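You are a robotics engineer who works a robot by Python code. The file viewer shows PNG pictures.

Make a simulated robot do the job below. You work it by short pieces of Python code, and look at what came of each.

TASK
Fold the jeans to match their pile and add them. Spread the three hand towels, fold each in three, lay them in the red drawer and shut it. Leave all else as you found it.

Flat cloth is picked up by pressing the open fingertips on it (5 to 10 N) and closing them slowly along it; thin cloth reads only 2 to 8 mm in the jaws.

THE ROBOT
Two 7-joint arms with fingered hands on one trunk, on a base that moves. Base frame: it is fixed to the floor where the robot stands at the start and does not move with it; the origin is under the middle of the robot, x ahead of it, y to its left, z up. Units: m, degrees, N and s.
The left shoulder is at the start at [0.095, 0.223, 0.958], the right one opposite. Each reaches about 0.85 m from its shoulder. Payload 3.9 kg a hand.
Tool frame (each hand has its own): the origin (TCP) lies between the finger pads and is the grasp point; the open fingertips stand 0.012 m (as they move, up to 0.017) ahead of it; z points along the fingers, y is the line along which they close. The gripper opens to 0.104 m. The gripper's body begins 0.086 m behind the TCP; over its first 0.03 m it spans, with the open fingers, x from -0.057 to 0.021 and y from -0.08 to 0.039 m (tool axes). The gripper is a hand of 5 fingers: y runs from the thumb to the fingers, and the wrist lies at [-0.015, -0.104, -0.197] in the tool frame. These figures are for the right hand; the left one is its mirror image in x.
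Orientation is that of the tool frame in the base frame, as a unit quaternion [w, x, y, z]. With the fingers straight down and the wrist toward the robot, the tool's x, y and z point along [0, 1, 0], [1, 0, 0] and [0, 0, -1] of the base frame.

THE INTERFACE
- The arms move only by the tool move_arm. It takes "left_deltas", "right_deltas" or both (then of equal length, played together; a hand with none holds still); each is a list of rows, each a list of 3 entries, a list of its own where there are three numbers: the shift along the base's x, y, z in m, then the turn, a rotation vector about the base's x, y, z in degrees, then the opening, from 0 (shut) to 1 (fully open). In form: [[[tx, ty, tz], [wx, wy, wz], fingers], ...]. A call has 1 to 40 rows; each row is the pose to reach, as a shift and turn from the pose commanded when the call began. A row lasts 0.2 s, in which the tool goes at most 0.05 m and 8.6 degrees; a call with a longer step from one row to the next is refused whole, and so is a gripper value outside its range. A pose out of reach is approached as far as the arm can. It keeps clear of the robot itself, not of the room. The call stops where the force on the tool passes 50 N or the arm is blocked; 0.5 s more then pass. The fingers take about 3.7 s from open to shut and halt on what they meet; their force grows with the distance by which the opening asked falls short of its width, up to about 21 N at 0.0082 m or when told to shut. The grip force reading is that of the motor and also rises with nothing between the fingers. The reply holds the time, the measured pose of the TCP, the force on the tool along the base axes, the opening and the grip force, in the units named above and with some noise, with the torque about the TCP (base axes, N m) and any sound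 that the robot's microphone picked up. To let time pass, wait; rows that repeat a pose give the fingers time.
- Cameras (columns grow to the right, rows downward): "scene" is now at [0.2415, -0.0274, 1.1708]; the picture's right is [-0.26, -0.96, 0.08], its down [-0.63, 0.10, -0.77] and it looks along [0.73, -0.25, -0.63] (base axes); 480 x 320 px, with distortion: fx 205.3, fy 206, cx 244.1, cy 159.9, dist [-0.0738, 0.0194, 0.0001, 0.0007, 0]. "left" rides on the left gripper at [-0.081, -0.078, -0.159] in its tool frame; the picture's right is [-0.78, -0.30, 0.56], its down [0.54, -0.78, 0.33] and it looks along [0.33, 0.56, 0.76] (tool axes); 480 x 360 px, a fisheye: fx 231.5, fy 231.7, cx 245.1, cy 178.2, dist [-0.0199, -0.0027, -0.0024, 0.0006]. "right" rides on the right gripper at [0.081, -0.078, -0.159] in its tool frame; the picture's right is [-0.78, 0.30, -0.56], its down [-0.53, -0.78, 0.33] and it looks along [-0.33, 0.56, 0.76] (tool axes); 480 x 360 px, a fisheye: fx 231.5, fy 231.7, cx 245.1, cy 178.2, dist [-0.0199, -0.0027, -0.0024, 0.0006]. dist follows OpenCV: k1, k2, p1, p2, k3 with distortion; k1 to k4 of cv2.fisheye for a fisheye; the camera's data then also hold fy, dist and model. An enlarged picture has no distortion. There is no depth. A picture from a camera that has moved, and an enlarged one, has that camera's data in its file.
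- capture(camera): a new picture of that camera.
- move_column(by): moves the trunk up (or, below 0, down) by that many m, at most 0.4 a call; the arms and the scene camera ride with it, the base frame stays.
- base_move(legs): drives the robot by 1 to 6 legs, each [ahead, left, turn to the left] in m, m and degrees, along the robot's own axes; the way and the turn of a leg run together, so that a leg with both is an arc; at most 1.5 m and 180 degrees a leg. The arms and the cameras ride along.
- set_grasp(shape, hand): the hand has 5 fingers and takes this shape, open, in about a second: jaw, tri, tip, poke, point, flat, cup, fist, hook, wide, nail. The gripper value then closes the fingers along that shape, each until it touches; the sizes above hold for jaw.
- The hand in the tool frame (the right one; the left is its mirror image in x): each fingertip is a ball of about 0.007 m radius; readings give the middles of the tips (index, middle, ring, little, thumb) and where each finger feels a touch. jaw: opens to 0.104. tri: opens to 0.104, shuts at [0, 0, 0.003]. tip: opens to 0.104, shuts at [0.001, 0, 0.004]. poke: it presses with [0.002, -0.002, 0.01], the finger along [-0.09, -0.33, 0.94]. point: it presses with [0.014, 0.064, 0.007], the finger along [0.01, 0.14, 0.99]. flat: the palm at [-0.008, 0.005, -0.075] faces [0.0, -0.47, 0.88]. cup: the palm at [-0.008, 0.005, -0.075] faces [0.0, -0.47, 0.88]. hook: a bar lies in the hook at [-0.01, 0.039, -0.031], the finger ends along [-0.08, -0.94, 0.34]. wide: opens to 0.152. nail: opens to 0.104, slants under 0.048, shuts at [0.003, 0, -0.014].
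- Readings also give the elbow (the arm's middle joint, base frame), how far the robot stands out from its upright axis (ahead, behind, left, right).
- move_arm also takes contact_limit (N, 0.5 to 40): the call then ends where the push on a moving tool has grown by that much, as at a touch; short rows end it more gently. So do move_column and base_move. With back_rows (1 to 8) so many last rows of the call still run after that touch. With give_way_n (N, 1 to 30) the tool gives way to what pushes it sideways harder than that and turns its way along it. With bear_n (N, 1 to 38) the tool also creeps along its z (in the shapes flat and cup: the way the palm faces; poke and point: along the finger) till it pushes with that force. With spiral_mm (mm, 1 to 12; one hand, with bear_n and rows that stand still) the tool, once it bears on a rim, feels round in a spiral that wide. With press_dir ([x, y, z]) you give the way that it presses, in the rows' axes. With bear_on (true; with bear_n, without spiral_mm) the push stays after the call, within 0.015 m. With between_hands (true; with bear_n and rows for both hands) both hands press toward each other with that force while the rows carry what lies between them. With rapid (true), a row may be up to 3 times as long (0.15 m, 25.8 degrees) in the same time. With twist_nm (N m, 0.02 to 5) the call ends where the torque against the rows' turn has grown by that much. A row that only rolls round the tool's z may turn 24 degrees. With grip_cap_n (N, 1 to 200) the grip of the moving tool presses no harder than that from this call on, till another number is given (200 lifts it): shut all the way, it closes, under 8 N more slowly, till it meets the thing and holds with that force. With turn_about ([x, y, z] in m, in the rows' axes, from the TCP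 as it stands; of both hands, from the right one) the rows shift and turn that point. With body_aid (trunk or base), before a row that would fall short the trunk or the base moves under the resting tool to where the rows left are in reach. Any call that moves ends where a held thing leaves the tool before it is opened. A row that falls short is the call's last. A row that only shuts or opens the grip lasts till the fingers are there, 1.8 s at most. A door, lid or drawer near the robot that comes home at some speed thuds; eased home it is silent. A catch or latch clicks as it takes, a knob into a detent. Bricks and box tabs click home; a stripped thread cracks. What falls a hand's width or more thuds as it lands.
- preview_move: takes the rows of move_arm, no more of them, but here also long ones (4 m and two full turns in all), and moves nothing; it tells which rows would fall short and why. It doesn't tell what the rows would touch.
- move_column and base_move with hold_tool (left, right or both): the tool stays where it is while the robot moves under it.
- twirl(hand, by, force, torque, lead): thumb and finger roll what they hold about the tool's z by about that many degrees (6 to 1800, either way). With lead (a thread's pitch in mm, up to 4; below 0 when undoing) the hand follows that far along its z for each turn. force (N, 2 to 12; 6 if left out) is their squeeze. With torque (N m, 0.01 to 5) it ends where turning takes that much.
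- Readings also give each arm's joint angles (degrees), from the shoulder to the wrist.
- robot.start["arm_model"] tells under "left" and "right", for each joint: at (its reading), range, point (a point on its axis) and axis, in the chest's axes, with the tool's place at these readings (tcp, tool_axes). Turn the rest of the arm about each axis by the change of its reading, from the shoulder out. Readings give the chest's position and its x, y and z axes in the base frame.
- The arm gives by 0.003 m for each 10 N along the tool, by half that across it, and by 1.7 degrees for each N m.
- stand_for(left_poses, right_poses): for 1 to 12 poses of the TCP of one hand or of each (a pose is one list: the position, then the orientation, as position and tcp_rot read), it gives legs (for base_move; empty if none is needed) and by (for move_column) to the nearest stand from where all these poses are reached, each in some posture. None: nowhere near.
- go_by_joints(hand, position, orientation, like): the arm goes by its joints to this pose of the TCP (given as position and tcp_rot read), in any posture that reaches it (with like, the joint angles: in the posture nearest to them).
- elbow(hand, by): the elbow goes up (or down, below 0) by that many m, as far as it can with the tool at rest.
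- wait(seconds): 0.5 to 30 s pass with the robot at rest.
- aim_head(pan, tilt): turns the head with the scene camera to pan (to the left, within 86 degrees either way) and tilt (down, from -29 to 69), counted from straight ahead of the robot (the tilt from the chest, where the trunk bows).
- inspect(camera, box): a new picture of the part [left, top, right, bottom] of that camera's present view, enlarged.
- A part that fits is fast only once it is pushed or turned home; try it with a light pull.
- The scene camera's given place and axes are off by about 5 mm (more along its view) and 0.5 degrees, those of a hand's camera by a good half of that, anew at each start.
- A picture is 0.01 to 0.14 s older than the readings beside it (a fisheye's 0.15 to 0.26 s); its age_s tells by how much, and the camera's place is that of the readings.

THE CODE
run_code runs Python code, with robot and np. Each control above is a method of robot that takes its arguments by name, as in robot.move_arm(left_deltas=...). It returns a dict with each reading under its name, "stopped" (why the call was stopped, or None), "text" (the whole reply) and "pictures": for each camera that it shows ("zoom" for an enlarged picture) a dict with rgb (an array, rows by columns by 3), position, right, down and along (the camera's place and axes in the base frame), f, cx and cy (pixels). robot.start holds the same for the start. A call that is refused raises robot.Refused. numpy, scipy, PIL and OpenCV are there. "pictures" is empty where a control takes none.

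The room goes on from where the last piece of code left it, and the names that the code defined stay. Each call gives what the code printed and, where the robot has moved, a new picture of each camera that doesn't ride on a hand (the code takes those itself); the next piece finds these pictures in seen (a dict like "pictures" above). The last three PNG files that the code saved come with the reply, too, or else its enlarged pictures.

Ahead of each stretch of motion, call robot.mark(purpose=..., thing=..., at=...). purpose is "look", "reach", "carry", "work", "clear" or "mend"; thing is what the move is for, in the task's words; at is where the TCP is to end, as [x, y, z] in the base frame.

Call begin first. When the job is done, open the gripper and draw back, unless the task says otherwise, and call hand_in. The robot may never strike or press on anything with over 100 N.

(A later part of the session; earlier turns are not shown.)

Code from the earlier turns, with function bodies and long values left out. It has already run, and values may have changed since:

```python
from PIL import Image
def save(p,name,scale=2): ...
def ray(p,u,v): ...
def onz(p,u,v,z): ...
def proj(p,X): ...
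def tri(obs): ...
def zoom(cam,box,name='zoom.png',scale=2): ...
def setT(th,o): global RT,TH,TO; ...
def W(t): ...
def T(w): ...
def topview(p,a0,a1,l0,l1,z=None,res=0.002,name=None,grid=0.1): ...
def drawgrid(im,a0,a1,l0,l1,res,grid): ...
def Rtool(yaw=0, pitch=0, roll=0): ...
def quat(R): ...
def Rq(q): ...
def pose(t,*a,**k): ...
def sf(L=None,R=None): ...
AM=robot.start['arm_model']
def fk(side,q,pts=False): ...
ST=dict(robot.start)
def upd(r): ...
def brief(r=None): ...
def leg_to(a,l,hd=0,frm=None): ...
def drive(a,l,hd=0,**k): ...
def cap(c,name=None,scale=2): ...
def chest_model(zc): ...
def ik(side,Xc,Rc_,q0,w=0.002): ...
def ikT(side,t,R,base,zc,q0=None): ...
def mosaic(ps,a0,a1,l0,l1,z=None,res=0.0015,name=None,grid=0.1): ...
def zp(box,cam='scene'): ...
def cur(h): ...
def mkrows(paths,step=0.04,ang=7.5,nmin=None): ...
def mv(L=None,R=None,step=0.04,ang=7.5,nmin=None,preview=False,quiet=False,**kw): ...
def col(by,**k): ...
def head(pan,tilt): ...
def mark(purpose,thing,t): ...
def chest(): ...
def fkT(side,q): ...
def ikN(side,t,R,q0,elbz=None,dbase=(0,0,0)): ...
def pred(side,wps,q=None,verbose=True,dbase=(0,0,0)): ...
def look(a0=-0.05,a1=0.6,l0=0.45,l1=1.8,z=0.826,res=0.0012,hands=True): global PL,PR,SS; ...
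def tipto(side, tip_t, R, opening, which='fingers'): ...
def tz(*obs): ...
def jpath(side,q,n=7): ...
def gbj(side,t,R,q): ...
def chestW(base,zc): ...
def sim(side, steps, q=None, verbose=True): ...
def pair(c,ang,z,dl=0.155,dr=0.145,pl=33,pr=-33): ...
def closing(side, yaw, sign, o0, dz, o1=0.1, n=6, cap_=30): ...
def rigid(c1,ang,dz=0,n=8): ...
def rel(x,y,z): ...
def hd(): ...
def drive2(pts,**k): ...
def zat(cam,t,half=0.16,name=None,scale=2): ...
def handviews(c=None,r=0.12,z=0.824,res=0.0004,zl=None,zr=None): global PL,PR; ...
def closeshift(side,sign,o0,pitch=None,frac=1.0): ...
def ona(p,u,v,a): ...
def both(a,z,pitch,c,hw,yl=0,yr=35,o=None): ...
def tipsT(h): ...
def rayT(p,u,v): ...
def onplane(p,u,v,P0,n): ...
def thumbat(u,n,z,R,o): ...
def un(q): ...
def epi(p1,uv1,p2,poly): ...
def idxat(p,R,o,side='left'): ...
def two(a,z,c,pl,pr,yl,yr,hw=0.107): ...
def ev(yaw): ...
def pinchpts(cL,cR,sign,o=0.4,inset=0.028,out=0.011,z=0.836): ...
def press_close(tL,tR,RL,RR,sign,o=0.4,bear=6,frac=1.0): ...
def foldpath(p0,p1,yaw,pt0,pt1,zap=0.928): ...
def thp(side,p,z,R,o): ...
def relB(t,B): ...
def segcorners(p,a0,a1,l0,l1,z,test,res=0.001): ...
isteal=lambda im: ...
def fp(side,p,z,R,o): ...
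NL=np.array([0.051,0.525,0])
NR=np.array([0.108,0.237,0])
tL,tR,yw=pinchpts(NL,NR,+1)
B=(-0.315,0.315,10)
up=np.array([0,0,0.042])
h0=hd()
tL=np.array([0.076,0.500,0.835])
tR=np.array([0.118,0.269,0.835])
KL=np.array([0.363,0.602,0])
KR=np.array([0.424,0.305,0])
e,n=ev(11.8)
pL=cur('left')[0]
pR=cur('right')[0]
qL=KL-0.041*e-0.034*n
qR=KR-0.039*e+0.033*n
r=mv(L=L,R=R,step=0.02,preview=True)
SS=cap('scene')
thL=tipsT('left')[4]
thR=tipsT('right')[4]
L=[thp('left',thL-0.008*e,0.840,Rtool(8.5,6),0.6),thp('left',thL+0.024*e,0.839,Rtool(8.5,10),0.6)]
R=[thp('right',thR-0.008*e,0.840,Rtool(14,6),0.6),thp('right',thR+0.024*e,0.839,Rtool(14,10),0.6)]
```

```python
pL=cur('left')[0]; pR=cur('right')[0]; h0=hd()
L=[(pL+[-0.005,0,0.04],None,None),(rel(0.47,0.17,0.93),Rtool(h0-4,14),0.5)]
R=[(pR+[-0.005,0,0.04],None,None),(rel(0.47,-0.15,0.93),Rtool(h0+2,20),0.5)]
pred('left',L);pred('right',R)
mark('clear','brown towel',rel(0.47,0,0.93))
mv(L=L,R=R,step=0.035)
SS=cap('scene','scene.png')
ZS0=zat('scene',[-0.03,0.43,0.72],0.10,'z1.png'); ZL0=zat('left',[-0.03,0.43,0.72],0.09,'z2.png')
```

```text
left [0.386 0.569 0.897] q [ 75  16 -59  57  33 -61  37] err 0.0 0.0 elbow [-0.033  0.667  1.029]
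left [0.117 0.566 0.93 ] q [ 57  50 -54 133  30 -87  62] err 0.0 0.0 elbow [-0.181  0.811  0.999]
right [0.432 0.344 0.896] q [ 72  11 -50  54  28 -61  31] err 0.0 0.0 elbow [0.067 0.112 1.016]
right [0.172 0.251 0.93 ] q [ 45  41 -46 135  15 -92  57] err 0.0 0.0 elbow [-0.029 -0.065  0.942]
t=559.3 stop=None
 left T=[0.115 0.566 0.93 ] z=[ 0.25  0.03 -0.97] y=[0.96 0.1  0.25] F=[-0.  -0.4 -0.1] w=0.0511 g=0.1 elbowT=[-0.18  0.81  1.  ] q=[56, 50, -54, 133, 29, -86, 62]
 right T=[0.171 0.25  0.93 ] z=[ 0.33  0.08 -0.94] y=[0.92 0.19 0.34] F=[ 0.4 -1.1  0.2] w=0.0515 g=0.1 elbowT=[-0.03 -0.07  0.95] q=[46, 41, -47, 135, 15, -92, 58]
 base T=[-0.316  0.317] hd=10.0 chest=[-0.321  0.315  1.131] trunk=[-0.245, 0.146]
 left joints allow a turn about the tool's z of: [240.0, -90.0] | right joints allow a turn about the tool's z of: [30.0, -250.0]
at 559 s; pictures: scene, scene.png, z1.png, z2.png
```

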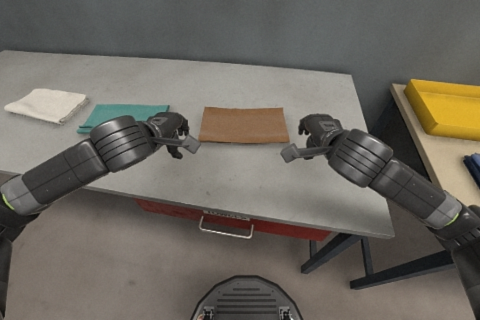

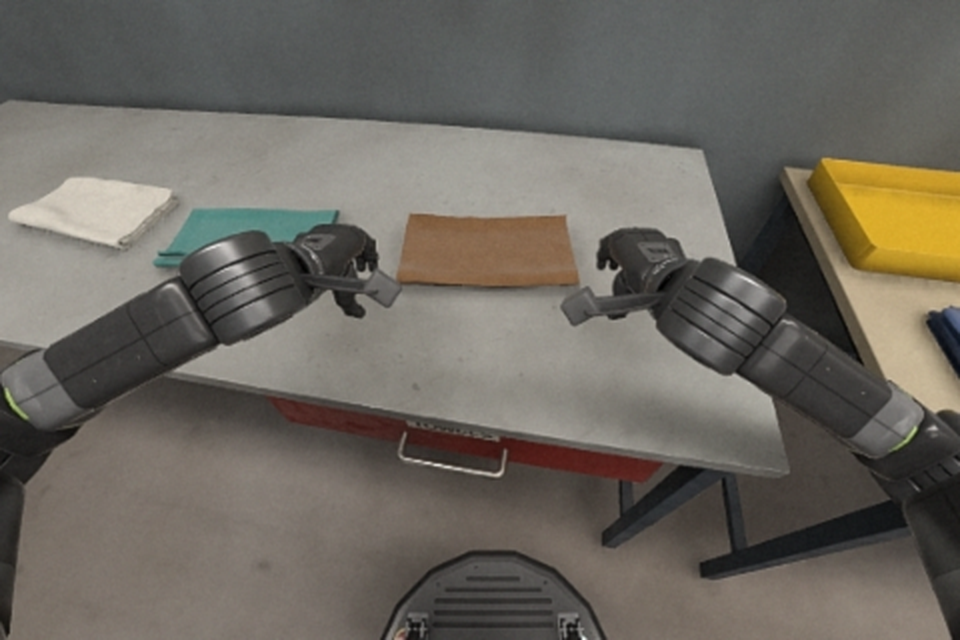

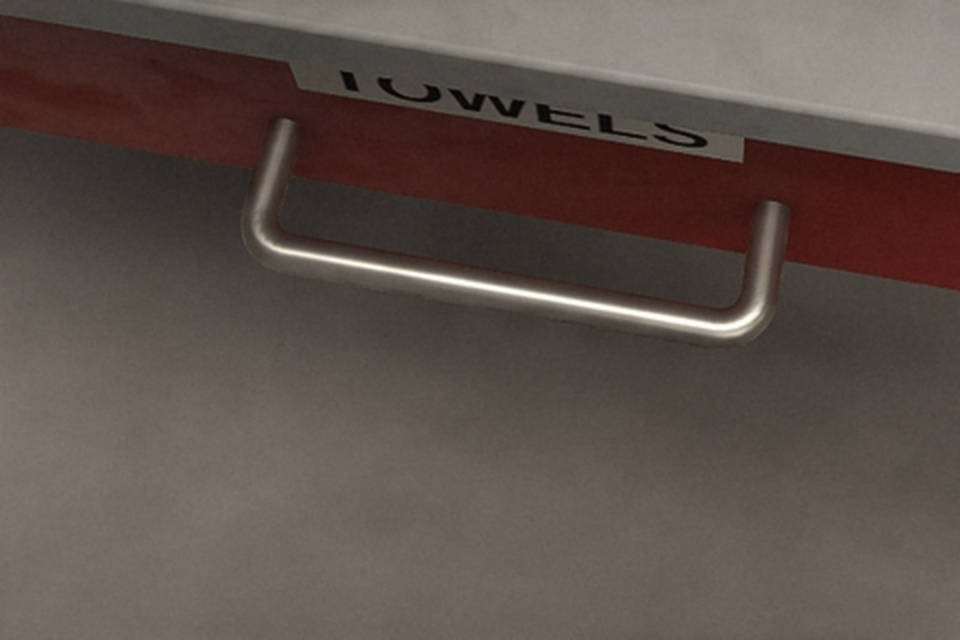

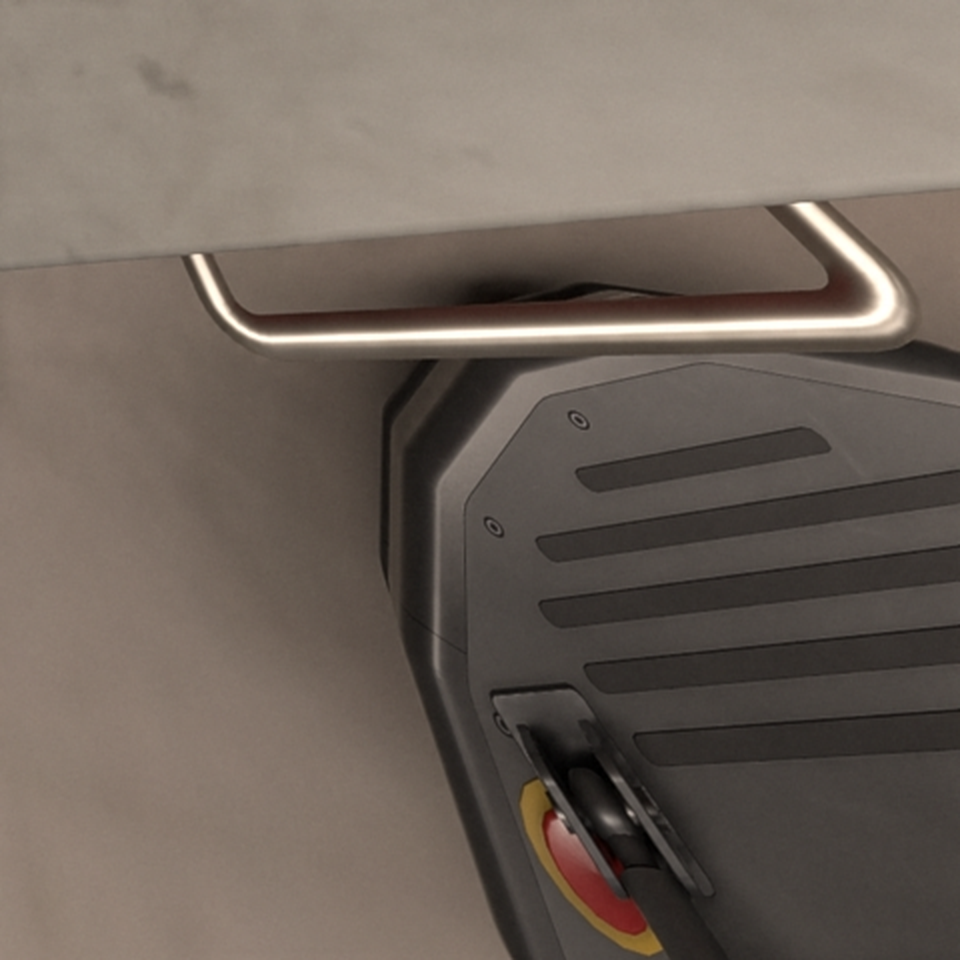

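```python
hl=tz((ZS0,256,251),(ZL0,248,337)); hr=tz((ZS0,758,332),(ZL0,905,318)); print(hl,hr)
zh=(hl[0][2]+hr[0][2])/2
for uv in ((286,128),(772,212)): print('root',onplane(ZS0,*uv,[0,0,zh],np.array([0,0,1.])).round(3))
af=onplane(ZS0,286,128,[0,0,zh],np.array([0,0,1.]))[0]
for uv in ((10,130),(950,288),(10,20),(950,172)): print('front',onplane(ZS0,*uv,[af,0,0],np.array([1.,0,0])).round(3))
for base in ((-0.66,0.60,0),(-0.60,0.62,0),(-0.70,0.55,0),(-0.56,0.66,0)):
    print(base); R_=Rtool(0,62)
    sim('right',[([-0.1,0.435,0.85],Rtool(0,45),base,1.13),([-0.03,0.435,0.71],R_,base,1.13),([-0.18,0.435,0.71],R_,base,1.13),([-0.33,0.435,0.71],R_,base,1.13)])
```

```text
(array([-0.019,  0.511,  0.698]), array([0.002, 0.002])) (array([-0.017,  0.352,  0.69 ]), array([0.0055, 0.0055]))
root [0.024 0.513 0.694]
root [0.024 0.349 0.694]
front [0.024 0.624 0.643]
front [0.024 0.287 0.654]
front [0.024 0.595 0.746]
front [0.024 0.297 0.754]
(-0.66, 0.6, 0)
right [-0.1    0.435  0.85 ] q [ 31  40 -53 113 -31 -57  78] err 0.000 0.0 elb [-0.5   0.18  0.9 ] wr [-0.31  0.42  0.92]
right [-0.03   0.435  0.71 ] q [ 34  23 -65  62 -87 -53 136] err 0.000 0.0 elb [-0.46  0.27  0.86] wr [-0.25  0.42  0.71]
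right [-0.18   0.435  0.71 ] q [ 17  35 -67  90 -87 -65 124] err 0.000 0.0 elb [-0.56  0.2   0.86] wr [-0.4   0.42  0.71]
right [-0.33   0.435  0.71 ] q [  1  41 -72 103 -97 -79 121] err 0.000 0.0 elb [-0.63  0.18  0.87] wr [-0.55  0.42  0.71]
(-0.6, 0.62, 0)
right [-0.1    0.435  0.85 ] q [ 25  48 -54 124 -36 -61  82] err 0.000 0.0 elb [-0.48  0.16  0.92] wr [-0.31  0.42  0.92]
right [-0.03   0.435  0.71 ] q [ 27  31 -65  76 -86 -56 131] err 0.000 0.0 elb [-0.45  0.24  0.86] wr [-0.25  0.42  0.71]
right [-0.18   0.435  0.71 ] q [ 10  41 -68  97 -90 -70 125] err 0.000 0.0 elb [-0.53  0.2   0.87] wr [-0.4   0.42  0.71]
right [-0.33   0.435  0.71 ] q [  -6   45  -75  105 -102  -85  123] err 0.000 0.0 elb [-0.6   0.18  0.89] wr [-0.55  0.42  0.71]
(-0.7, 0.55, 0)
right [-0.1    0.435  0.85 ] q [ 39  30 -57 104 -31 -58  76] err 0.000 0.0 elb [-0.49  0.18  0.89] wr [-0.31  0.42  0.92]
right [-0.03   0.435  0.71 ] q [ 42  12 -71  47 -84 -54 139] err 0.000 0.0 elb [-0.46  0.28  0.87] wr [-0.25  0.42  0.71]
right [-0.18   0.435  0.71 ] q [ 25  27 -72  82 -82 -65 121] err 0.000 0.0 elb [-0.55  0.2   0.85] wr [-0.4   0.42  0.71]
right [-0.33   0.435  0.71 ] q [ 10  34 -77  99 -91 -79 116] err 0.000 0.0 elb [-0.63  0.16  0.85] wr [-0.55  0.42  0.71]
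(-0.56, 0.66, 0)
right [-0.1    0.435  0.85 ] q [ 16  58 -51 131 -40 -60  89] err 0.000 0.0 elb [-0.48  0.17  0.95] wr [-0.31  0.42  0.92]
right [-0.03   0.435  0.71 ] q [ 20  38 -61  83 -89 -57 133] err 0.000 0.0 elb [-0.45  0.25  0.87] wr [-0.25  0.42  0.71]
right [-0.18   0.435  0.71 ] q [  2  47 -65 100 -95 -72 129] err 0.000 0.0 elb [-0.53  0.21  0.89] wr [-0.4   0.42  0.71]
right [-0.33   0.435  0.71 ] q [ -13   50  -71  104 -107  -88  129] err 0.000 0.0 elb [-0.59  0.2   0.91] wr [-0.55  0.42  0.71]
at 559 s; pictures: none, as the robot has not moved
```

```python
mark('reach','red drawer handle',[-0.012,0.44,0.695])
drive(-0.66,0.62,0)
RH=Rtool(0,62)
wp=[([-0.125,0.45,0.80],Rtool(0,48),0.5),([-0.075,0.442,0.73],RH,0.5)]
pred('right',wp)
r=mv(R=wp,preview=True); assert 'every row is in reach' in r['text']
mv(R=wp)
SS=cap('scene','scene.png')
ZS=zat('scene',[-0.03,0.43,0.70],0.12,'z1.png'); ZR=zat('right',[-0.02,0.46,0.70],0.08,'z3.png'); ZL=zat('left',[-0.02,0.43,0.70],0.12,'z2.png')
```

```text
t=562.5 stop=None
 left T=[-0.186  0.789  0.93 ] z=[ 0.24 -0.02 -0.97] y=[ 0.97 -0.07  0.24] F=[-0.2 -0.2  0.3] w=0.0511 g=0.0 elbowT=[-0.44  1.08  1.  ] q=[56, 50, -54, 132, 29, -86, 61]
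 right T=[-0.186  0.469  0.93 ] z=[ 0.34  0.01 -0.94] y=[0.94 0.03 0.34] F=[ 0.2 -0.7 -0.1] w=0.0515 g=0.0 elbowT=[-0.44  0.19  0.95] q=[46, 41, -47, 135, 15, -92, 58]
 base T=[-0.654  0.618] hd=0.1 chest=[-0.659  0.619  1.131] trunk=[-0.246, 0.145]
right [-0.125  0.45   0.8  ] q [ 24  41 -57 110 -48 -55  91] err 0.0 0.0 elbow [-0.522  0.194  0.89 ]
right [-0.075  0.442  0.73 ] q [ 29  31 -65  78 -82 -56 127] err 0.0 0.0 elbow [-0.495  0.242  0.868]
7 rows: every row is in reach
right fingertips at the last pose, as now bent (base frame): [[0.526, -0.143, 0.757], [0.523, -0.16, 0.757], [0.516, -0.175, 0.758], [0.503, -0.188, 0.767], [0.493, -0.142, 0.698]]
t=564.3 stop=None
 left T=[-0.185  0.789  0.93 ] z=[ 0.24 -0.02 -0.97] y=[ 0.97 -0.07  0.24] F=[ 0.3 -0.   0.1] w=0.0511 g=0.0 elbowT=[-0.44  1.08  1.  ] q=[56, 50, -54, 132, 29, -86, 61]
 right T=[-0.075  0.442  0.729] z=[ 0.88  0.   -0.47] y=[0.47 0.   0.88] F=[ 0.3 -1.3 -0.1] w=0.0515 g=0.1 elbowT=[-0.51  0.25  0.85] q=[23, 29, -56, 78, -87, -50, 126]
 base T=[-0.654  0.618] hd=0.1 chest=[-0.659  0.619  1.131] trunk=[-0.246, 0.145]
 right joints allow a turn about the tool's z of: [130.0, -300.0]
at 564 s; pictures: scene, z1.png, z3.png, z2.png
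```

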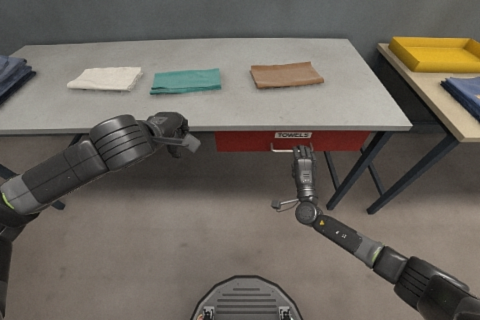

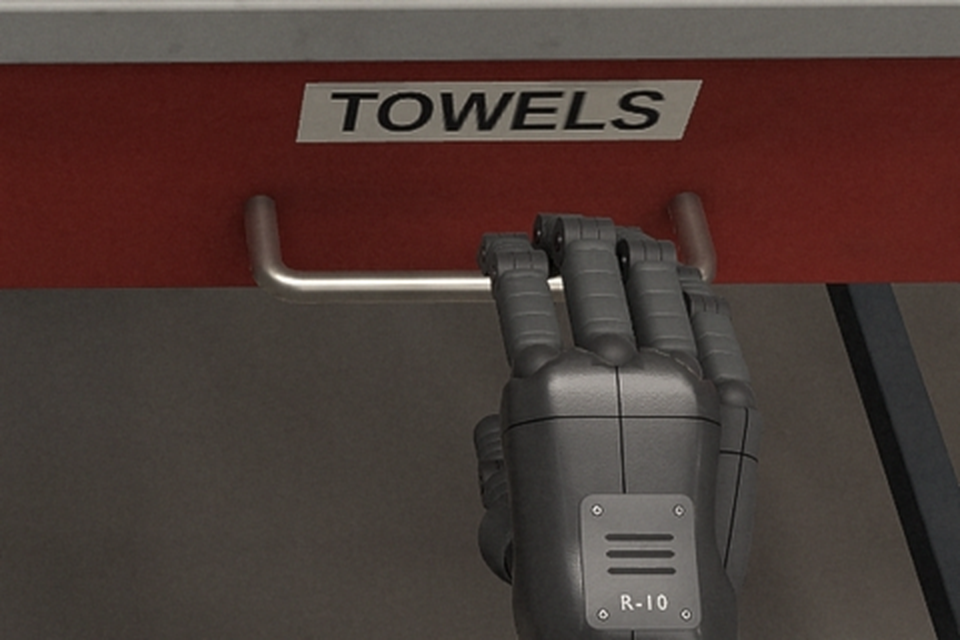

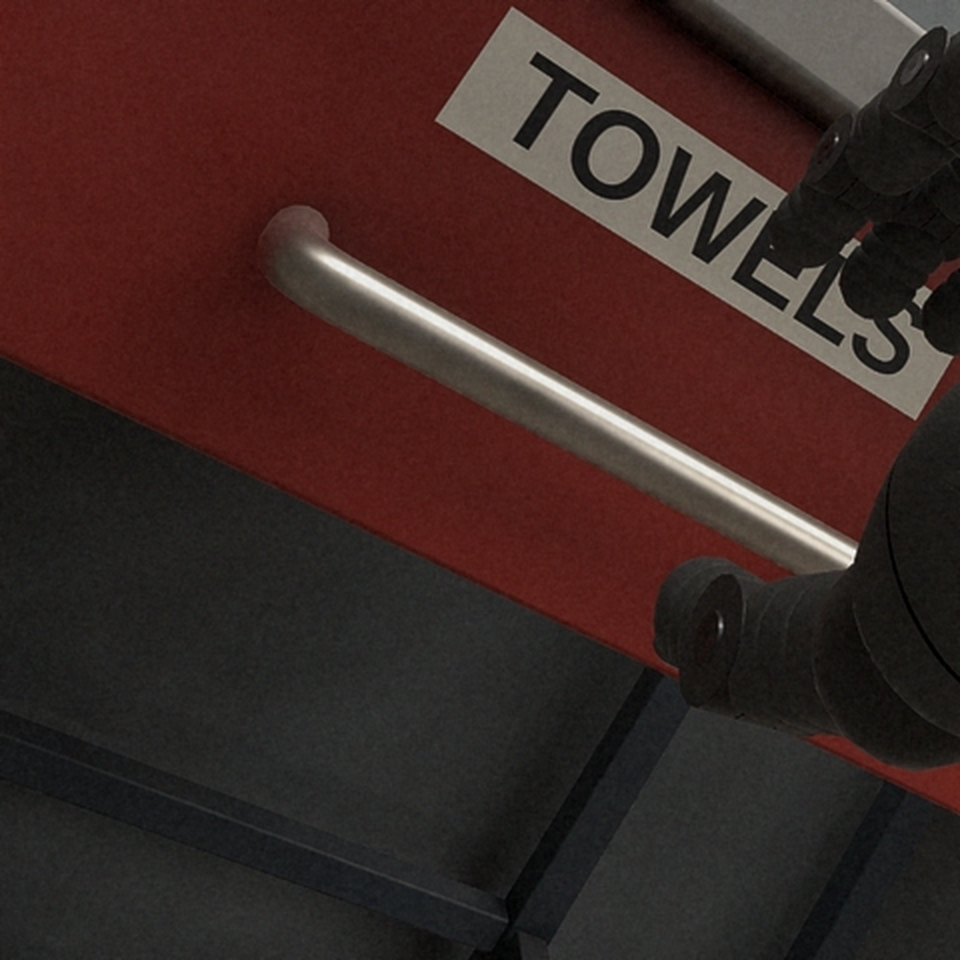

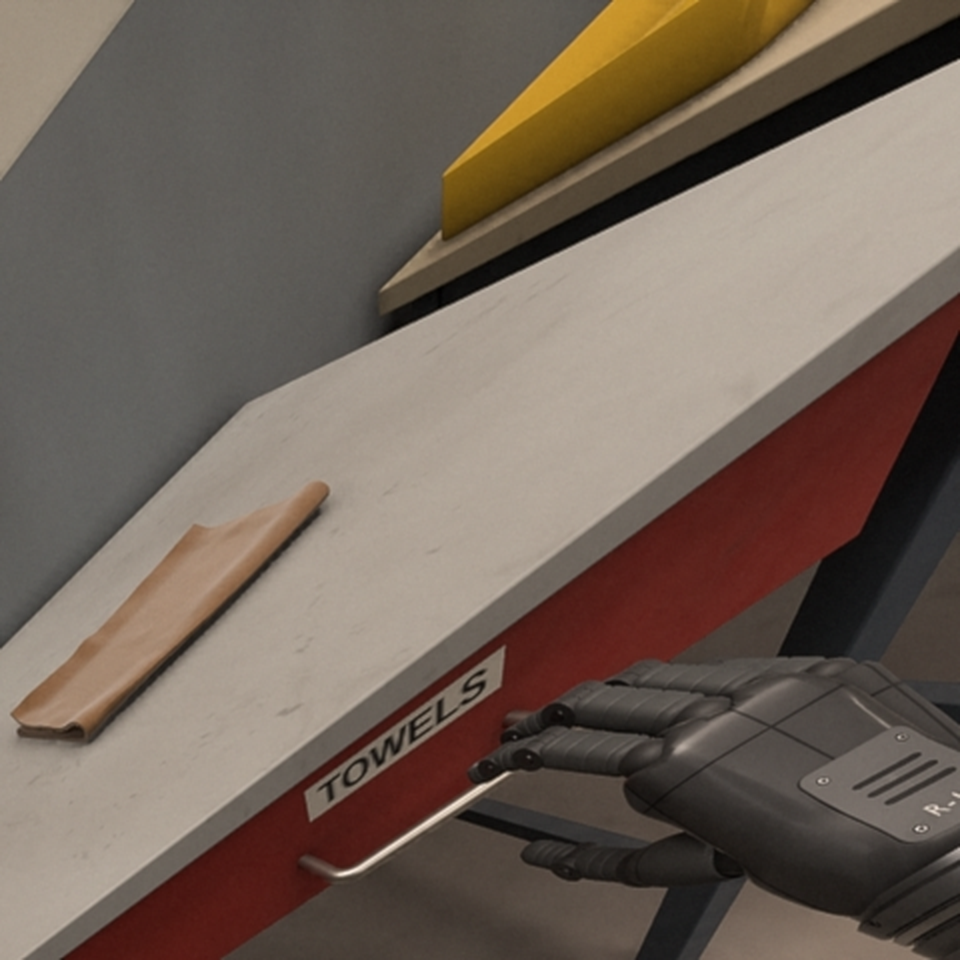

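```python
print('label BL',tz((ZR,436,121),(ZL,309,821)),tz((ZR,436,121),(ZL,309,821),(ZS,298,141)))
print('label BR',tz((ZR,916,419),(ZL,500,690)),tz((ZR,916,419),(ZL,500,690),(ZS,683,139)))
print('corner',tz((ZR,291,257),(ZL,337,880)),tz((ZR,291,257),(ZL,337,880),(ZS,270,288)))
print('root',tz((ZR,300,232),(ZL,305,861)))
for uv in ((500,362),(700,483),(830,560)):
    print(epi(ZR,uv,ZL,[(345,875),(510,773)]))
af=tz((ZR,436,121),(ZL,309,821))[0][0]
for uv in ((10,362),(640,663),(640,2),(820,130)): print('front edge',onplane(ZR,*uv,[af,0,0],np.array([1.,0,0])).round(3))
for uv in ((432,305),(728,300),(732,265)):
    o=T(SS['position']); d=T(onz(SS,uv[0]/2,uv[1]/2,0.5))-o; print((o+d*(af-o[0])/d[0]).round(3))
```

```text
label BL (array([0.017, 0.507, 0.738]), array([0.0006, 0.0006])) (array([0.021, 0.503, 0.737]), array([0.0045, 0.0034, 0.0067]))
label BR (array([0.013, 0.37 , 0.738]), array([0.0005, 0.0005])) (array([0.023, 0.36 , 0.736]), array([0.0037, 0.0068, 0.0067]))
corner (array([-0.019,  0.517,  0.702]), array([0.0003, 0.0003])) (array([-0.017,  0.513,  0.701]), array([0.0039, 0.0037, 0.0072]))
root (array([0.015, 0.517, 0.703]), array([0.0008, 0.0008]))
(array([-0.0219,  0.4759,  0.7035]), np.float64(0.0033), array([392.1429, 845.8571]))
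(array([-0.0239,  0.4276,  0.7025]), np.float64(0.0025), array([462.8571, 802.1429]))
(array([-0.0249,  0.3948,  0.7013]), np.float64(0.0057), array([510., 773.]))
front edge [0.017 0.548 0.653]
front edge [0.017 0.398 0.654]
front edge [0.017 0.485 0.785]
front edge [0.017 0.431 0.785]
[0.017 0.739 0.655]
[0.017 0.104 0.674]
[0.017 0.145 0.778]
at 564 s; pictures: none, as the robot has not moved
```

```python
tH=np.array([-0.0135,0.445,0.698])
mv(R=[(tH-0.02*(RT.T@RH[:,2]),RH,0.35),(tH,RH,0.33)],nmin=[3,2],quiet=True)
print(ST['right_force'])
mv(R=[(None,None,0.0)],nmin=[1])
print(np.round(tipsT('right'),3))
ZR=zat('right',cur('right')[0],0.06,'z3.png')
```

```text
[0.2, -1.3, -0.1]
t=567.6 stop=None
 left T=[-0.185  0.789  0.929] z=[ 0.24 -0.02 -0.97] y=[ 0.97 -0.07  0.24] F=[ 0.1 -0.2  0.4] w=0.0511 g=0.0 elbowT=[-0.44  1.08  1.  ] q=[56, 50, -54, 132, 29, -86, 61]
 right T=[-0.013  0.444  0.698] z=[ 0.88  0.   -0.47] y=[0.47 0.01 0.88] F=[ 3.4 -1.1 -0.1] w=0.0000 g=21.3 elbowT=[-0.46  0.3   0.86] q=[33, 20, -60, 56, -94, -49, 140]
 base T=[-0.654  0.618] hd=0.1 chest=[-0.658  0.619  1.131] trunk=[-0.246, 0.145]
 right_touch: [[0.008, 0.0061, -0.0118], -, [-0.0281, 0.0039, -0.0081], [-0.0427, 0.0074, -0.0126], [0.001, -0.0034, -0.0044]] | right joints allow a turn about the tool's z of: [160.0, -140.0]
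[[-0.008  0.451  0.698]
 [-0.01   0.434  0.699]
 [-0.012  0.417  0.701]
 [-0.018  0.402  0.714]
 [-0.014  0.444  0.692]]
at 568 s; pictures: scene, z3.png
```

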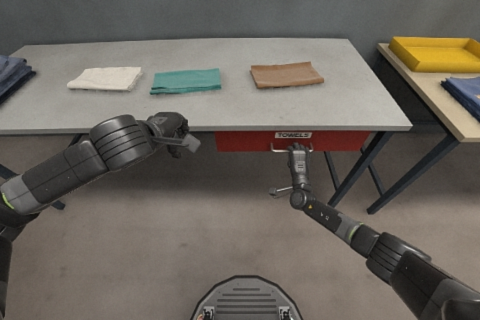

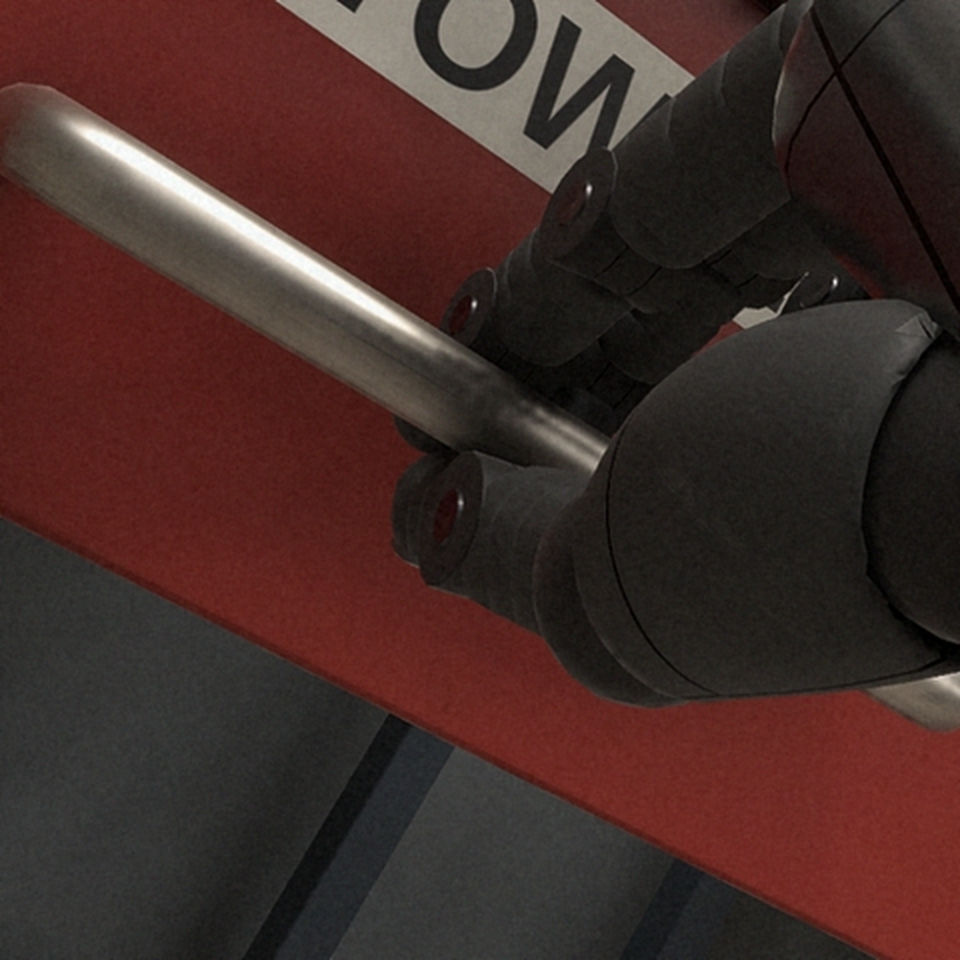

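```python
p=cur('right')[0]
mark('work','red drawer: pull it open',p+[-0.21,0,0])
mv(R=[(p+[-0.012,0,0],None,None),(p+[-0.2,0,0],None,None),(p+[-0.21,0,0],None,None)],nmin=[2,10,1],give_way_n=8)
SS=cap('scene','scene.png')
ZS=zat('scene',[-0.1,0.44,0.72],0.33,'z1.png')
```

```text
t=570.7 stop=None
 left T=[-0.186  0.789  0.93 ] z=[ 0.24 -0.02 -0.97] y=[ 0.97 -0.07  0.24] F=[ 0.1 -0.2  0.2] w=0.0511 g=0.1 elbowT=[-0.44  1.08  1.  ] q=[56, 50, -54, 132, 29, -86, 61]
 right T=[-0.222  0.444  0.698] z=[ 0.88 -0.   -0.47] y=[ 0.47 -0.    0.88] F=[ 4.4 -1.5 -0.2] w=0.0000 g=20.8 elbowT=[-0.6   0.22  0.85] q=[5, 35, -59, 92, -95, -63, 125]
 base T=[-0.654  0.618] hd=0.1 chest=[-0.659  0.618  1.131] trunk=[-0.246, 0.145]
 right_touch: [[0.0039, 0.0063, -0.012], -, [-0.0283, 0.0055, -0.0084], [-0.0423, 0.0082, -0.0116], -] | right joints allow a turn about the tool's z of: [150.0, -80.0]
at 571 s; pictures: scene, scene.png, z1.png
```

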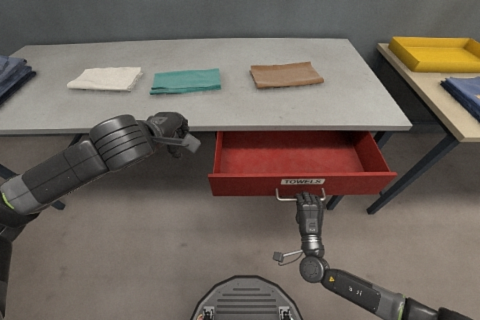

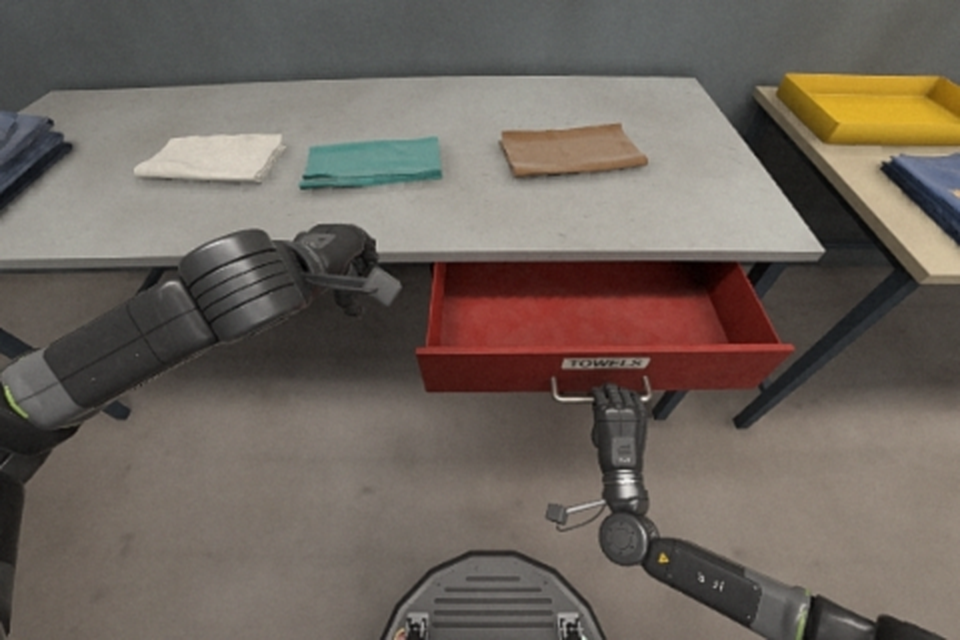

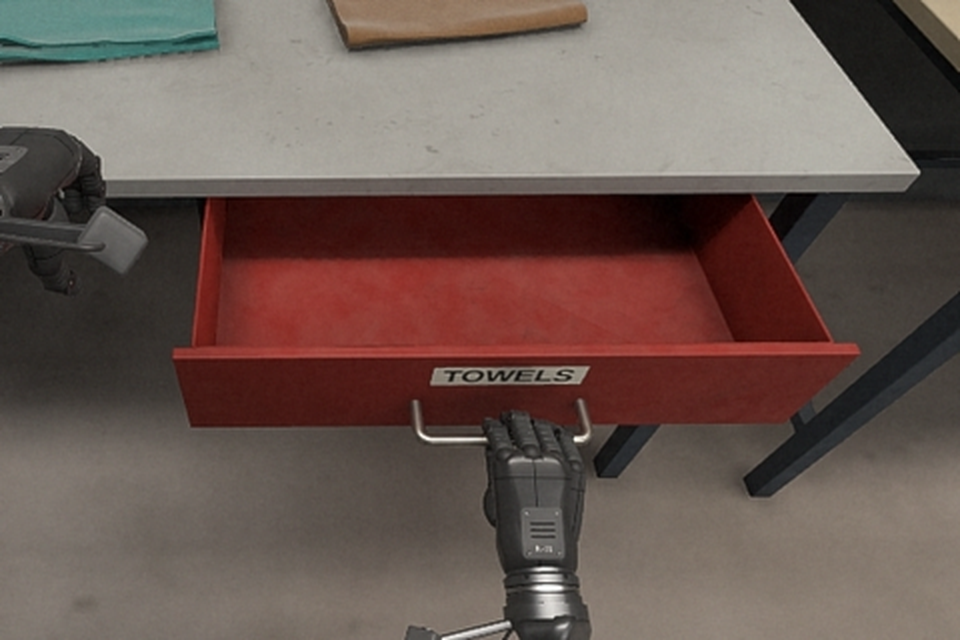

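```python
p=cur('right')[0]
r=mv(R=[(p+[-0.12,0,0],None,None)],step=0.02,preview=True)
mark('work','red drawer: pull it open',p+[-0.12,0,0])
mv(R=[(p+[-0.12,0,0],None,None)],step=0.02,contact_limit=9)
SS=cap('scene','scene.png')
```

```text
6 rows: every row is in reach
right fingertips at the last pose, as now bent (base frame): [[0.25, -0.082, 0.701], [0.245, -0.095, 0.699], [0.24, -0.11, 0.701], [0.23, -0.125, 0.715], [0.244, -0.085, 0.694]]
t=576.0 stop=None
 left T=[-0.186  0.789  0.93 ] z=[ 0.24 -0.02 -0.97] y=[ 0.97 -0.07  0.24] F=[ 0.1 -0.1  0.2] w=0.0511 g=0.0 elbowT=[-0.44  1.08  1.  ] q=[56, 50, -54, 132, 29, -86, 61]
 right T=[-0.342  0.443  0.698] z=[ 0.88 -0.   -0.47] y=[ 0.47 -0.    0.88] F=[ 4.6 -2.9 -0.2] w=0.0000 g=20.9 elbowT=[-0.67  0.2   0.87] q=[-7, 40, -63, 100, -103, -75, 124]
 base T=[-0.654  0.618] hd=0.1 chest=[-0.66   0.618  1.131] trunk=[-0.246, 0.145]
 right_touch: [[0.0043, 0.0069, -0.0127], -, [-0.0283, 0.0043, -0.0088], [-0.0433, 0.008, -0.0129], -] | right joints allow a turn about the tool's z of: [110.0, -90.0]
at 576 s; pictures: scene, scene.png
```

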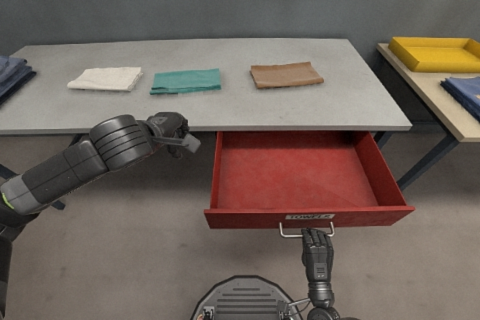

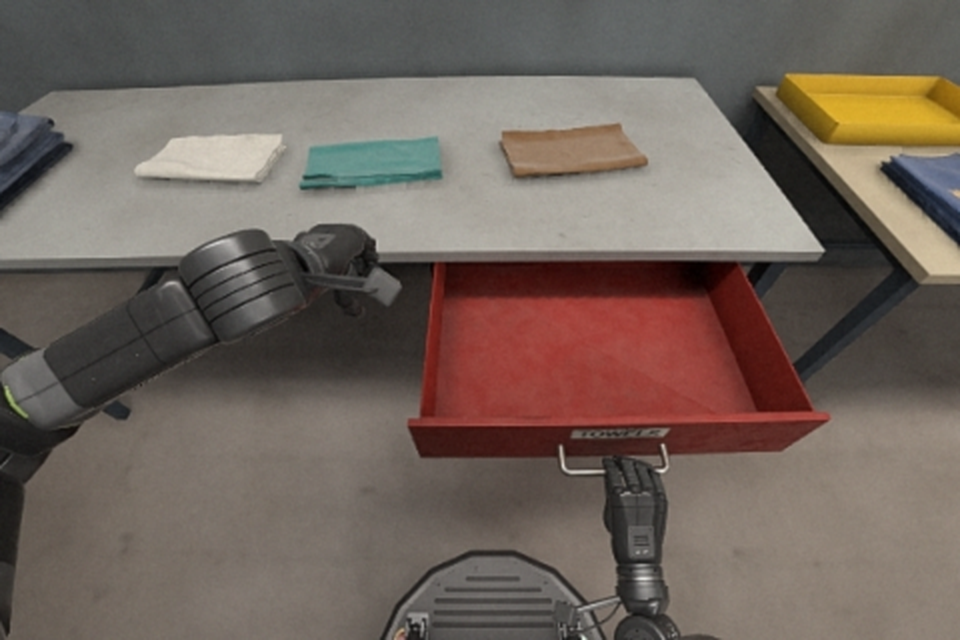

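```python
ZS=zat('scene',[-0.12,0.44,0.72],0.36,'z1.png'); ZL=zat('left',[-0.05,0.3,0.72],0.22,'z2.png')
for base in ((-0.485,0.37,6),(-0.49,0.34,9)):
  for zc in (1.13,1.07):
    print(base,zc)
    sim('left',[([0.1,0.55,0.92],Rtool(6,12),base,zc),([0.255,0.545,0.84],Rtool(7,12),base,zc),([0.275,0.548,0.84],Rtool(7,28),base,zc)])
    sim('right',[([-0.3,0.3,0.88],Rtool(0,30),(-0.654,0.5,0),1.13),([0.1,0.3,0.92],Rtool(10,12),base,zc),([0.29,0.31,0.84],Rtool(12,12),base,zc),([0.31,0.313,0.84],Rtool(12,28),base,zc)])
```

```text
(-0.485, 0.37, 6) 1.13
left [0.1  0.55 0.92] q [ 66  30 -59 100  27 -82  56] err 0.000 0.0 elb [-0.23  0.77  1.  ] wr [-0.04  0.55  1.09]
left [0.255 0.545 0.84 ] q [ 73   7 -61  44  26 -51  42] err 0.000 0.0 elb [-0.17  0.65  1.02] wr [0.11 0.54 1.01]
left [0.275 0.548 0.84 ] q [ 67  10 -62  49   3 -40  60] err 0.000 0.0 elb [-0.19  0.66  0.99] wr [0.09 0.54 0.97]
right [-0.3   0.3   0.88] q [-23 -17   7 142  16 -41 -27] err 0.050 7.7 elb [-0.75  0.37  0.84] wr [-0.47  0.28  0.93]
right [0.1  0.3  0.92] q [ 38 -21   5 107 -15 -90 -13] err 0.000 0.0 elb [-0.26  0.29  0.88] wr [-0.04  0.26  1.09]
right [0.29 0.31 0.84] q [ 64  -9  12  42  -9 -51  -8] err 0.000 0.0 elb [-0.15  0.23  0.98] wr [0.15 0.27 1.01]
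right [0.31  0.313 0.84 ] q [ 56 -10  11  47  -2 -34 -13] err 0.000 0.0 elb [-0.17  0.23  0.94] wr [0.13 0.26 0.97]
(-0.485, 0.37, 6) 1.07
left [0.1  0.55 0.92] q [ 76  30 -54 106  32 -91  55] err 0.000 0.0 elb [-0.2   0.78  0.96] wr [-0.04  0.55  1.09]
left [0.255 0.545 0.84 ] q [ 79  13 -59  59  27 -63  44] err 0.000 0.0 elb [-0.15  0.69  0.96] wr [0.11 0.54 1.01]
left [0.275 0.548 0.84 ] q [ 73  15 -60  65   8 -52  56] err 0.000 0.0 elb [-0.17  0.7   0.93] wr [0.09 0.54 0.97]
right [-0.3   0.3   0.88] q [-23 -17   7 142  16 -41 -27] err 0.050 7.7 elb [-0.75  0.37  0.84] wr [-0.47  0.28  0.93]
right [0.1  0.3  0.92] q [  49  -21    3  113  -17 -102  -13] err 0.000 0.0 elb [-0.21  0.29  0.84] wr [-0.04  0.26  1.09]
right [0.29 0.31 0.84] q [ 67 -12  11  57  -9 -65  -9] err 0.000 0.0 elb [-0.13  0.25  0.91] wr [0.15 0.27 1.01]
right [0.31  0.313 0.84 ] q [ 59 -12  10  64  -4 -48 -13] err 0.000 0.0 elb [-0.16  0.25  0.87] wr [0.13 0.26 0.97]
(-0.49, 0.34, 9) 1.13
left [0.1  0.55 0.92] q [ 67  29 -58  97  29 -78  52] err 0.000 0.0 elb [-0.25  0.75  1.  ] wr [-0.04  0.55  1.09]
left [0.255 0.545 0.84 ] q [ 75   3 -60  34  30 -46  35] err 0.000 0.0 elb [-0.18  0.62  1.03] wr [0.11 0.54 1.01]
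left [0.275 0.548 0.84 ] q [ 69   6 -61  41   6 -34  55] err 0.000 0.0 elb [-0.2   0.63  0.99] wr [0.09 0.54 0.97]
right [-0.3   0.3   0.88] q [-23 -17   7 142  16 -41 -27] err 0.050 7.7 elb [-0.75  0.37  0.84] wr [-0.47  0.28  0.93]
right [0.1  0.3  0.92] q [ 38 -21   4 107 -18 -89 -10] err 0.000 0.0 elb [-0.26  0.27  0.88] wr [-0.04  0.26  1.09]
right [0.29 0.31 0.84] q [ 64  -9  11  42 -11 -51  -5] err 0.000 0.0 elb [-0.14  0.22  0.98] wr [0.15 0.27 1.01]
right [0.31  0.313 0.84 ] q [ 56  -9  10  48  -7 -33  -8] err 0.000 0.0 elb [-0.17  0.22  0.94] wr [0.13 0.26 0.97]
(-0.49, 0.34, 9) 1.07
left [0.1  0.55 0.92] q [ 76  30 -54 102  33 -87  51] err 0.000 0.0 elb [-0.22  0.76  0.96] wr [-0.04  0.55  1.09]
left [0.255 0.545 0.84 ] q [ 81  10 -59  52  30 -59  38] err 0.000 0.0 elb [-0.17  0.66  0.97] wr [0.11 0.54 1.01]
left [0.275 0.548 0.84 ] q [ 75  13 -59  59  10 -47  52] err 0.000 0.0 elb [-0.18  0.67  0.94] wr [0.09 0.54 0.97]
right [-0.3   0.3   0.88] q [-23 -17   7 142  16 -41 -27] err 0.050 7.7 elb [-0.75  0.37  0.84] wr [-0.47  0.28  0.93]
right [0.1  0.3  0.92] q [  49  -21    2  112  -20 -101  -10] err 0.000 0.0 elb [-0.21  0.28  0.84] wr [-0.04  0.26  1.09]
right [0.29 0.31 0.84] q [ 67 -11  11  58 -11 -65  -6] err 0.000 0.0 elb [-0.13  0.23  0.91] wr [0.15 0.27 1.01]
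right [0.31  0.313 0.84 ] q [ 59 -11  10  64  -7 -47  -9] err 0.000 0.0 elb [-0.15  0.23  0.87] wr [0.13 0.26 0.97]
at 576 s; pictures: z1.png, z2.png
```

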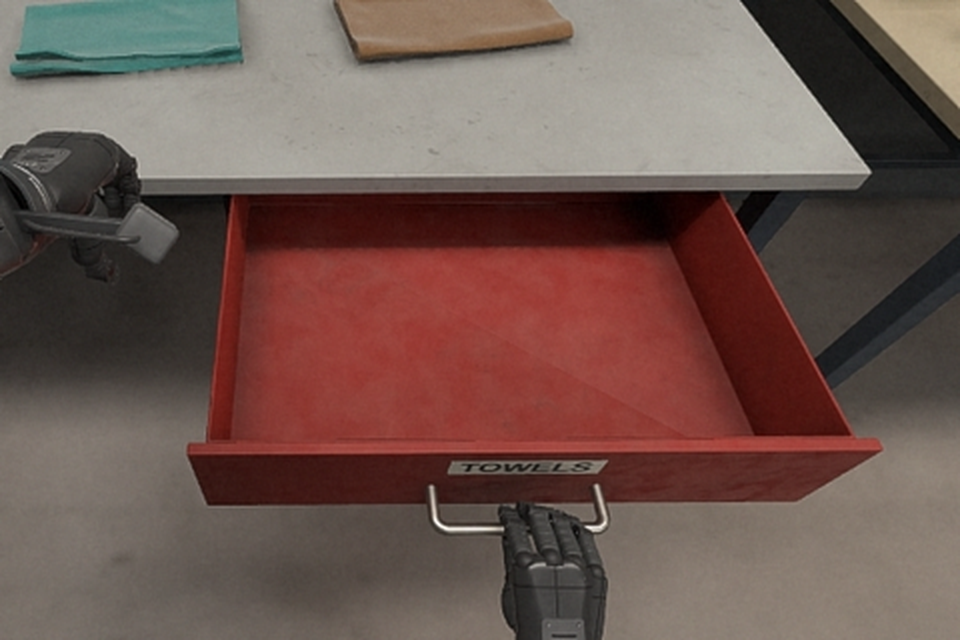

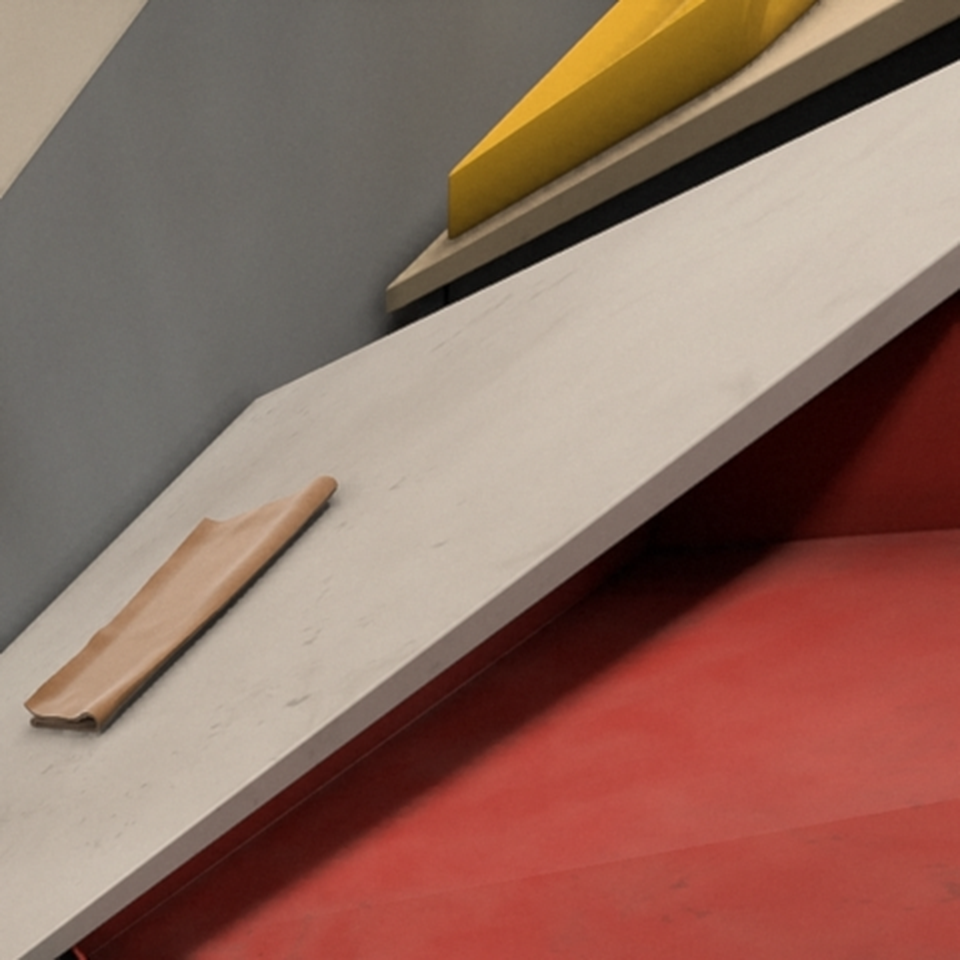

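```python
for uv in ((675,256),(690,290)): print(epi(ZS,uv,ZL,[(655,549),(958,528)]))
for uv in ((237,330),(232,430),(668,240),(753,432),(450,205)): print(uv,onplane(ZS,*uv,[0,0,0.667],np.array([0,0,1.])).round(3))
for uv in ((188,444),(882,437),(211,430),(848,430),(232,200),(720,195)): print(uv,onplane(ZS,*uv,[0,0,0.783],np.array([0,0,1.])).round(3))
print(AM['right']['range'])
wp=[([-0.364,0.443,0.705],RH,0.4),([-0.366,0.443,0.77],Rtool(0,52),0.4),([-0.345,0.445,0.825],Rtool(0,40),0.45),([-0.28,0.46,0.86],Rtool(0,26),0.5),([-0.19,0.49,0.92],Rtool(3,14),0.55)]
pred('right',wp)
mv(R=wp,nmin=[4,2,2,2,3],preview=True)
```

```text
(array([0.0389, 0.1194, 0.64  ]), np.float64(0.0037), array([828.1429, 537.    ]))
(array([-0.0135,  0.1144,  0.6347]), np.float64(0.0009), array([958., 528.]))
(237, 330) [-0.1    0.715  0.667]
(232, 430) [-0.232  0.711  0.667]
(668, 240) [0.047 0.138 0.667]
(753, 432) [-0.235  0.138  0.667]
(450, 205) [0.114 0.427 0.667]
(188, 444) [-0.3    0.733  0.783]
(882, 437) [-0.294  0.108  0.783]
(211, 430) [-0.287  0.714  0.783]
(848, 430) [-0.287  0.135  0.783]
(232, 200) [0.007 0.718 0.783]
(720, 195) [0.015 0.136 0.783]
[[-66.0, 170.0], [-23.0, 147.0], [-147.0, 147.0], [2.0, 144.0], [-164.0, 164.0], [-115.0, 115.0], [-172.0, 172.0]]
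right [-0.364  0.443  0.705] q [ -10   41  -64  103 -105  -77  124] err 0.0 0.0 elbow [-0.677  0.194  0.876]
right [-0.366  0.443  0.77 ] q [-13  50 -62 126 -90 -72 106] err 0.0 0.0 elbow [-0.68   0.158  0.91 ]
right [-0.345  0.445  0.825] q [-17  47 -47 142 -65 -64  82] err 0.0066 1.7 elbow [-0.695  0.165  0.907]
right [-0.28  0.46  0.86] q [-16 -21  -7 142 -13 -58 -13] err 0.0255 2.0 elbow [-0.707  0.516  0.835]
right [-0.19  0.49  0.92] q [ 22 -21  -5 132 -18 -97 -12] err 0.0 0.0 elbow [-0.512  0.515  0.843]
13 rows: right hand would fall short: row 8, 9, 10, 11, 12, 13 (row 8: joint 4 at its end (1 is at the shoulder); short by 0.003 m and 1.0 degrees; another posture of the arm reaches the last pose; with body_aid the robot looks for a place from which the rows are in reach)
right fingertips at the last pose, as now bent (base frame): [[0.409, -0.069, 0.919], [0.403, -0.082, 0.919], [0.401, -0.098, 0.921], [0.405, -0.115, 0.935], [0.4, -0.072, 0.918]]
at 576 s; pictures: scene
```

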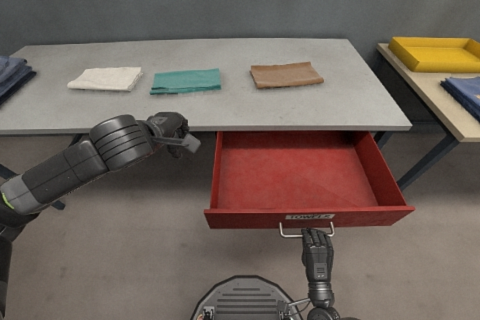

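```python
wp=[([-0.364,0.443,0.705],RH,0.4),([-0.362,0.443,0.78],Rtool(0,66),0.4),([-0.33,0.445,0.835],Rtool(0,66),0.45),([-0.23,0.455,0.865],Rtool(0,52),0.5),([-0.10,0.49,0.915],Rtool(4,14),0.55)]
pred('right',wp)
Lp=[(None,None,None),(None,None,None),(None,None,None),(None,None,None),([-0.11,0.75,0.915],Rtool(-2,12),0.55)]
r=mv(L=Lp,R=wp,nmin=[4,2,2,2,4],preview=True)
```

```text
right [-0.364  0.443  0.705] q [ -10   41  -64  103 -105  -77  124] err 0.0 0.0 elbow [-0.677  0.194  0.876]
right [-0.362  0.443  0.78 ] q [ -12   46  -63  116 -106  -77  116] err 0.0 0.0 elbow [-0.679  0.172  0.896]
right [-0.33   0.445  0.835] q [ -9  49 -60 127 -98 -72 108] err 0.0 0.0 elbow [-0.664  0.161  0.903]
right [-0.23   0.455  0.865] q [  9  46 -52 134 -56 -64  83] err 0.0 0.0 elbow [-0.591  0.172  0.89 ]
right [-0.1    0.49   0.915] q [ 52  31 -45 113  21 -85  46] err 0.0 0.0 elbow [-0.399  0.241  0.944]
17 rows: every row is in reach
left fingertips at the last pose, as now bent (base frame): [[0.57, 0.149, 0.918], [0.575, 0.166, 0.918], [0.579, 0.181, 0.922], [0.581, 0.196, 0.934], [0.509, 0.172, 0.905]]
right fingertips at the last pose, as now bent (base frame): [[0.497, -0.088, 0.914], [0.491, -0.102, 0.914], [0.489, -0.118, 0.916], [0.494, -0.135, 0.93], [0.488, -0.091, 0.913]]
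at 576 s; pictures: scene
```

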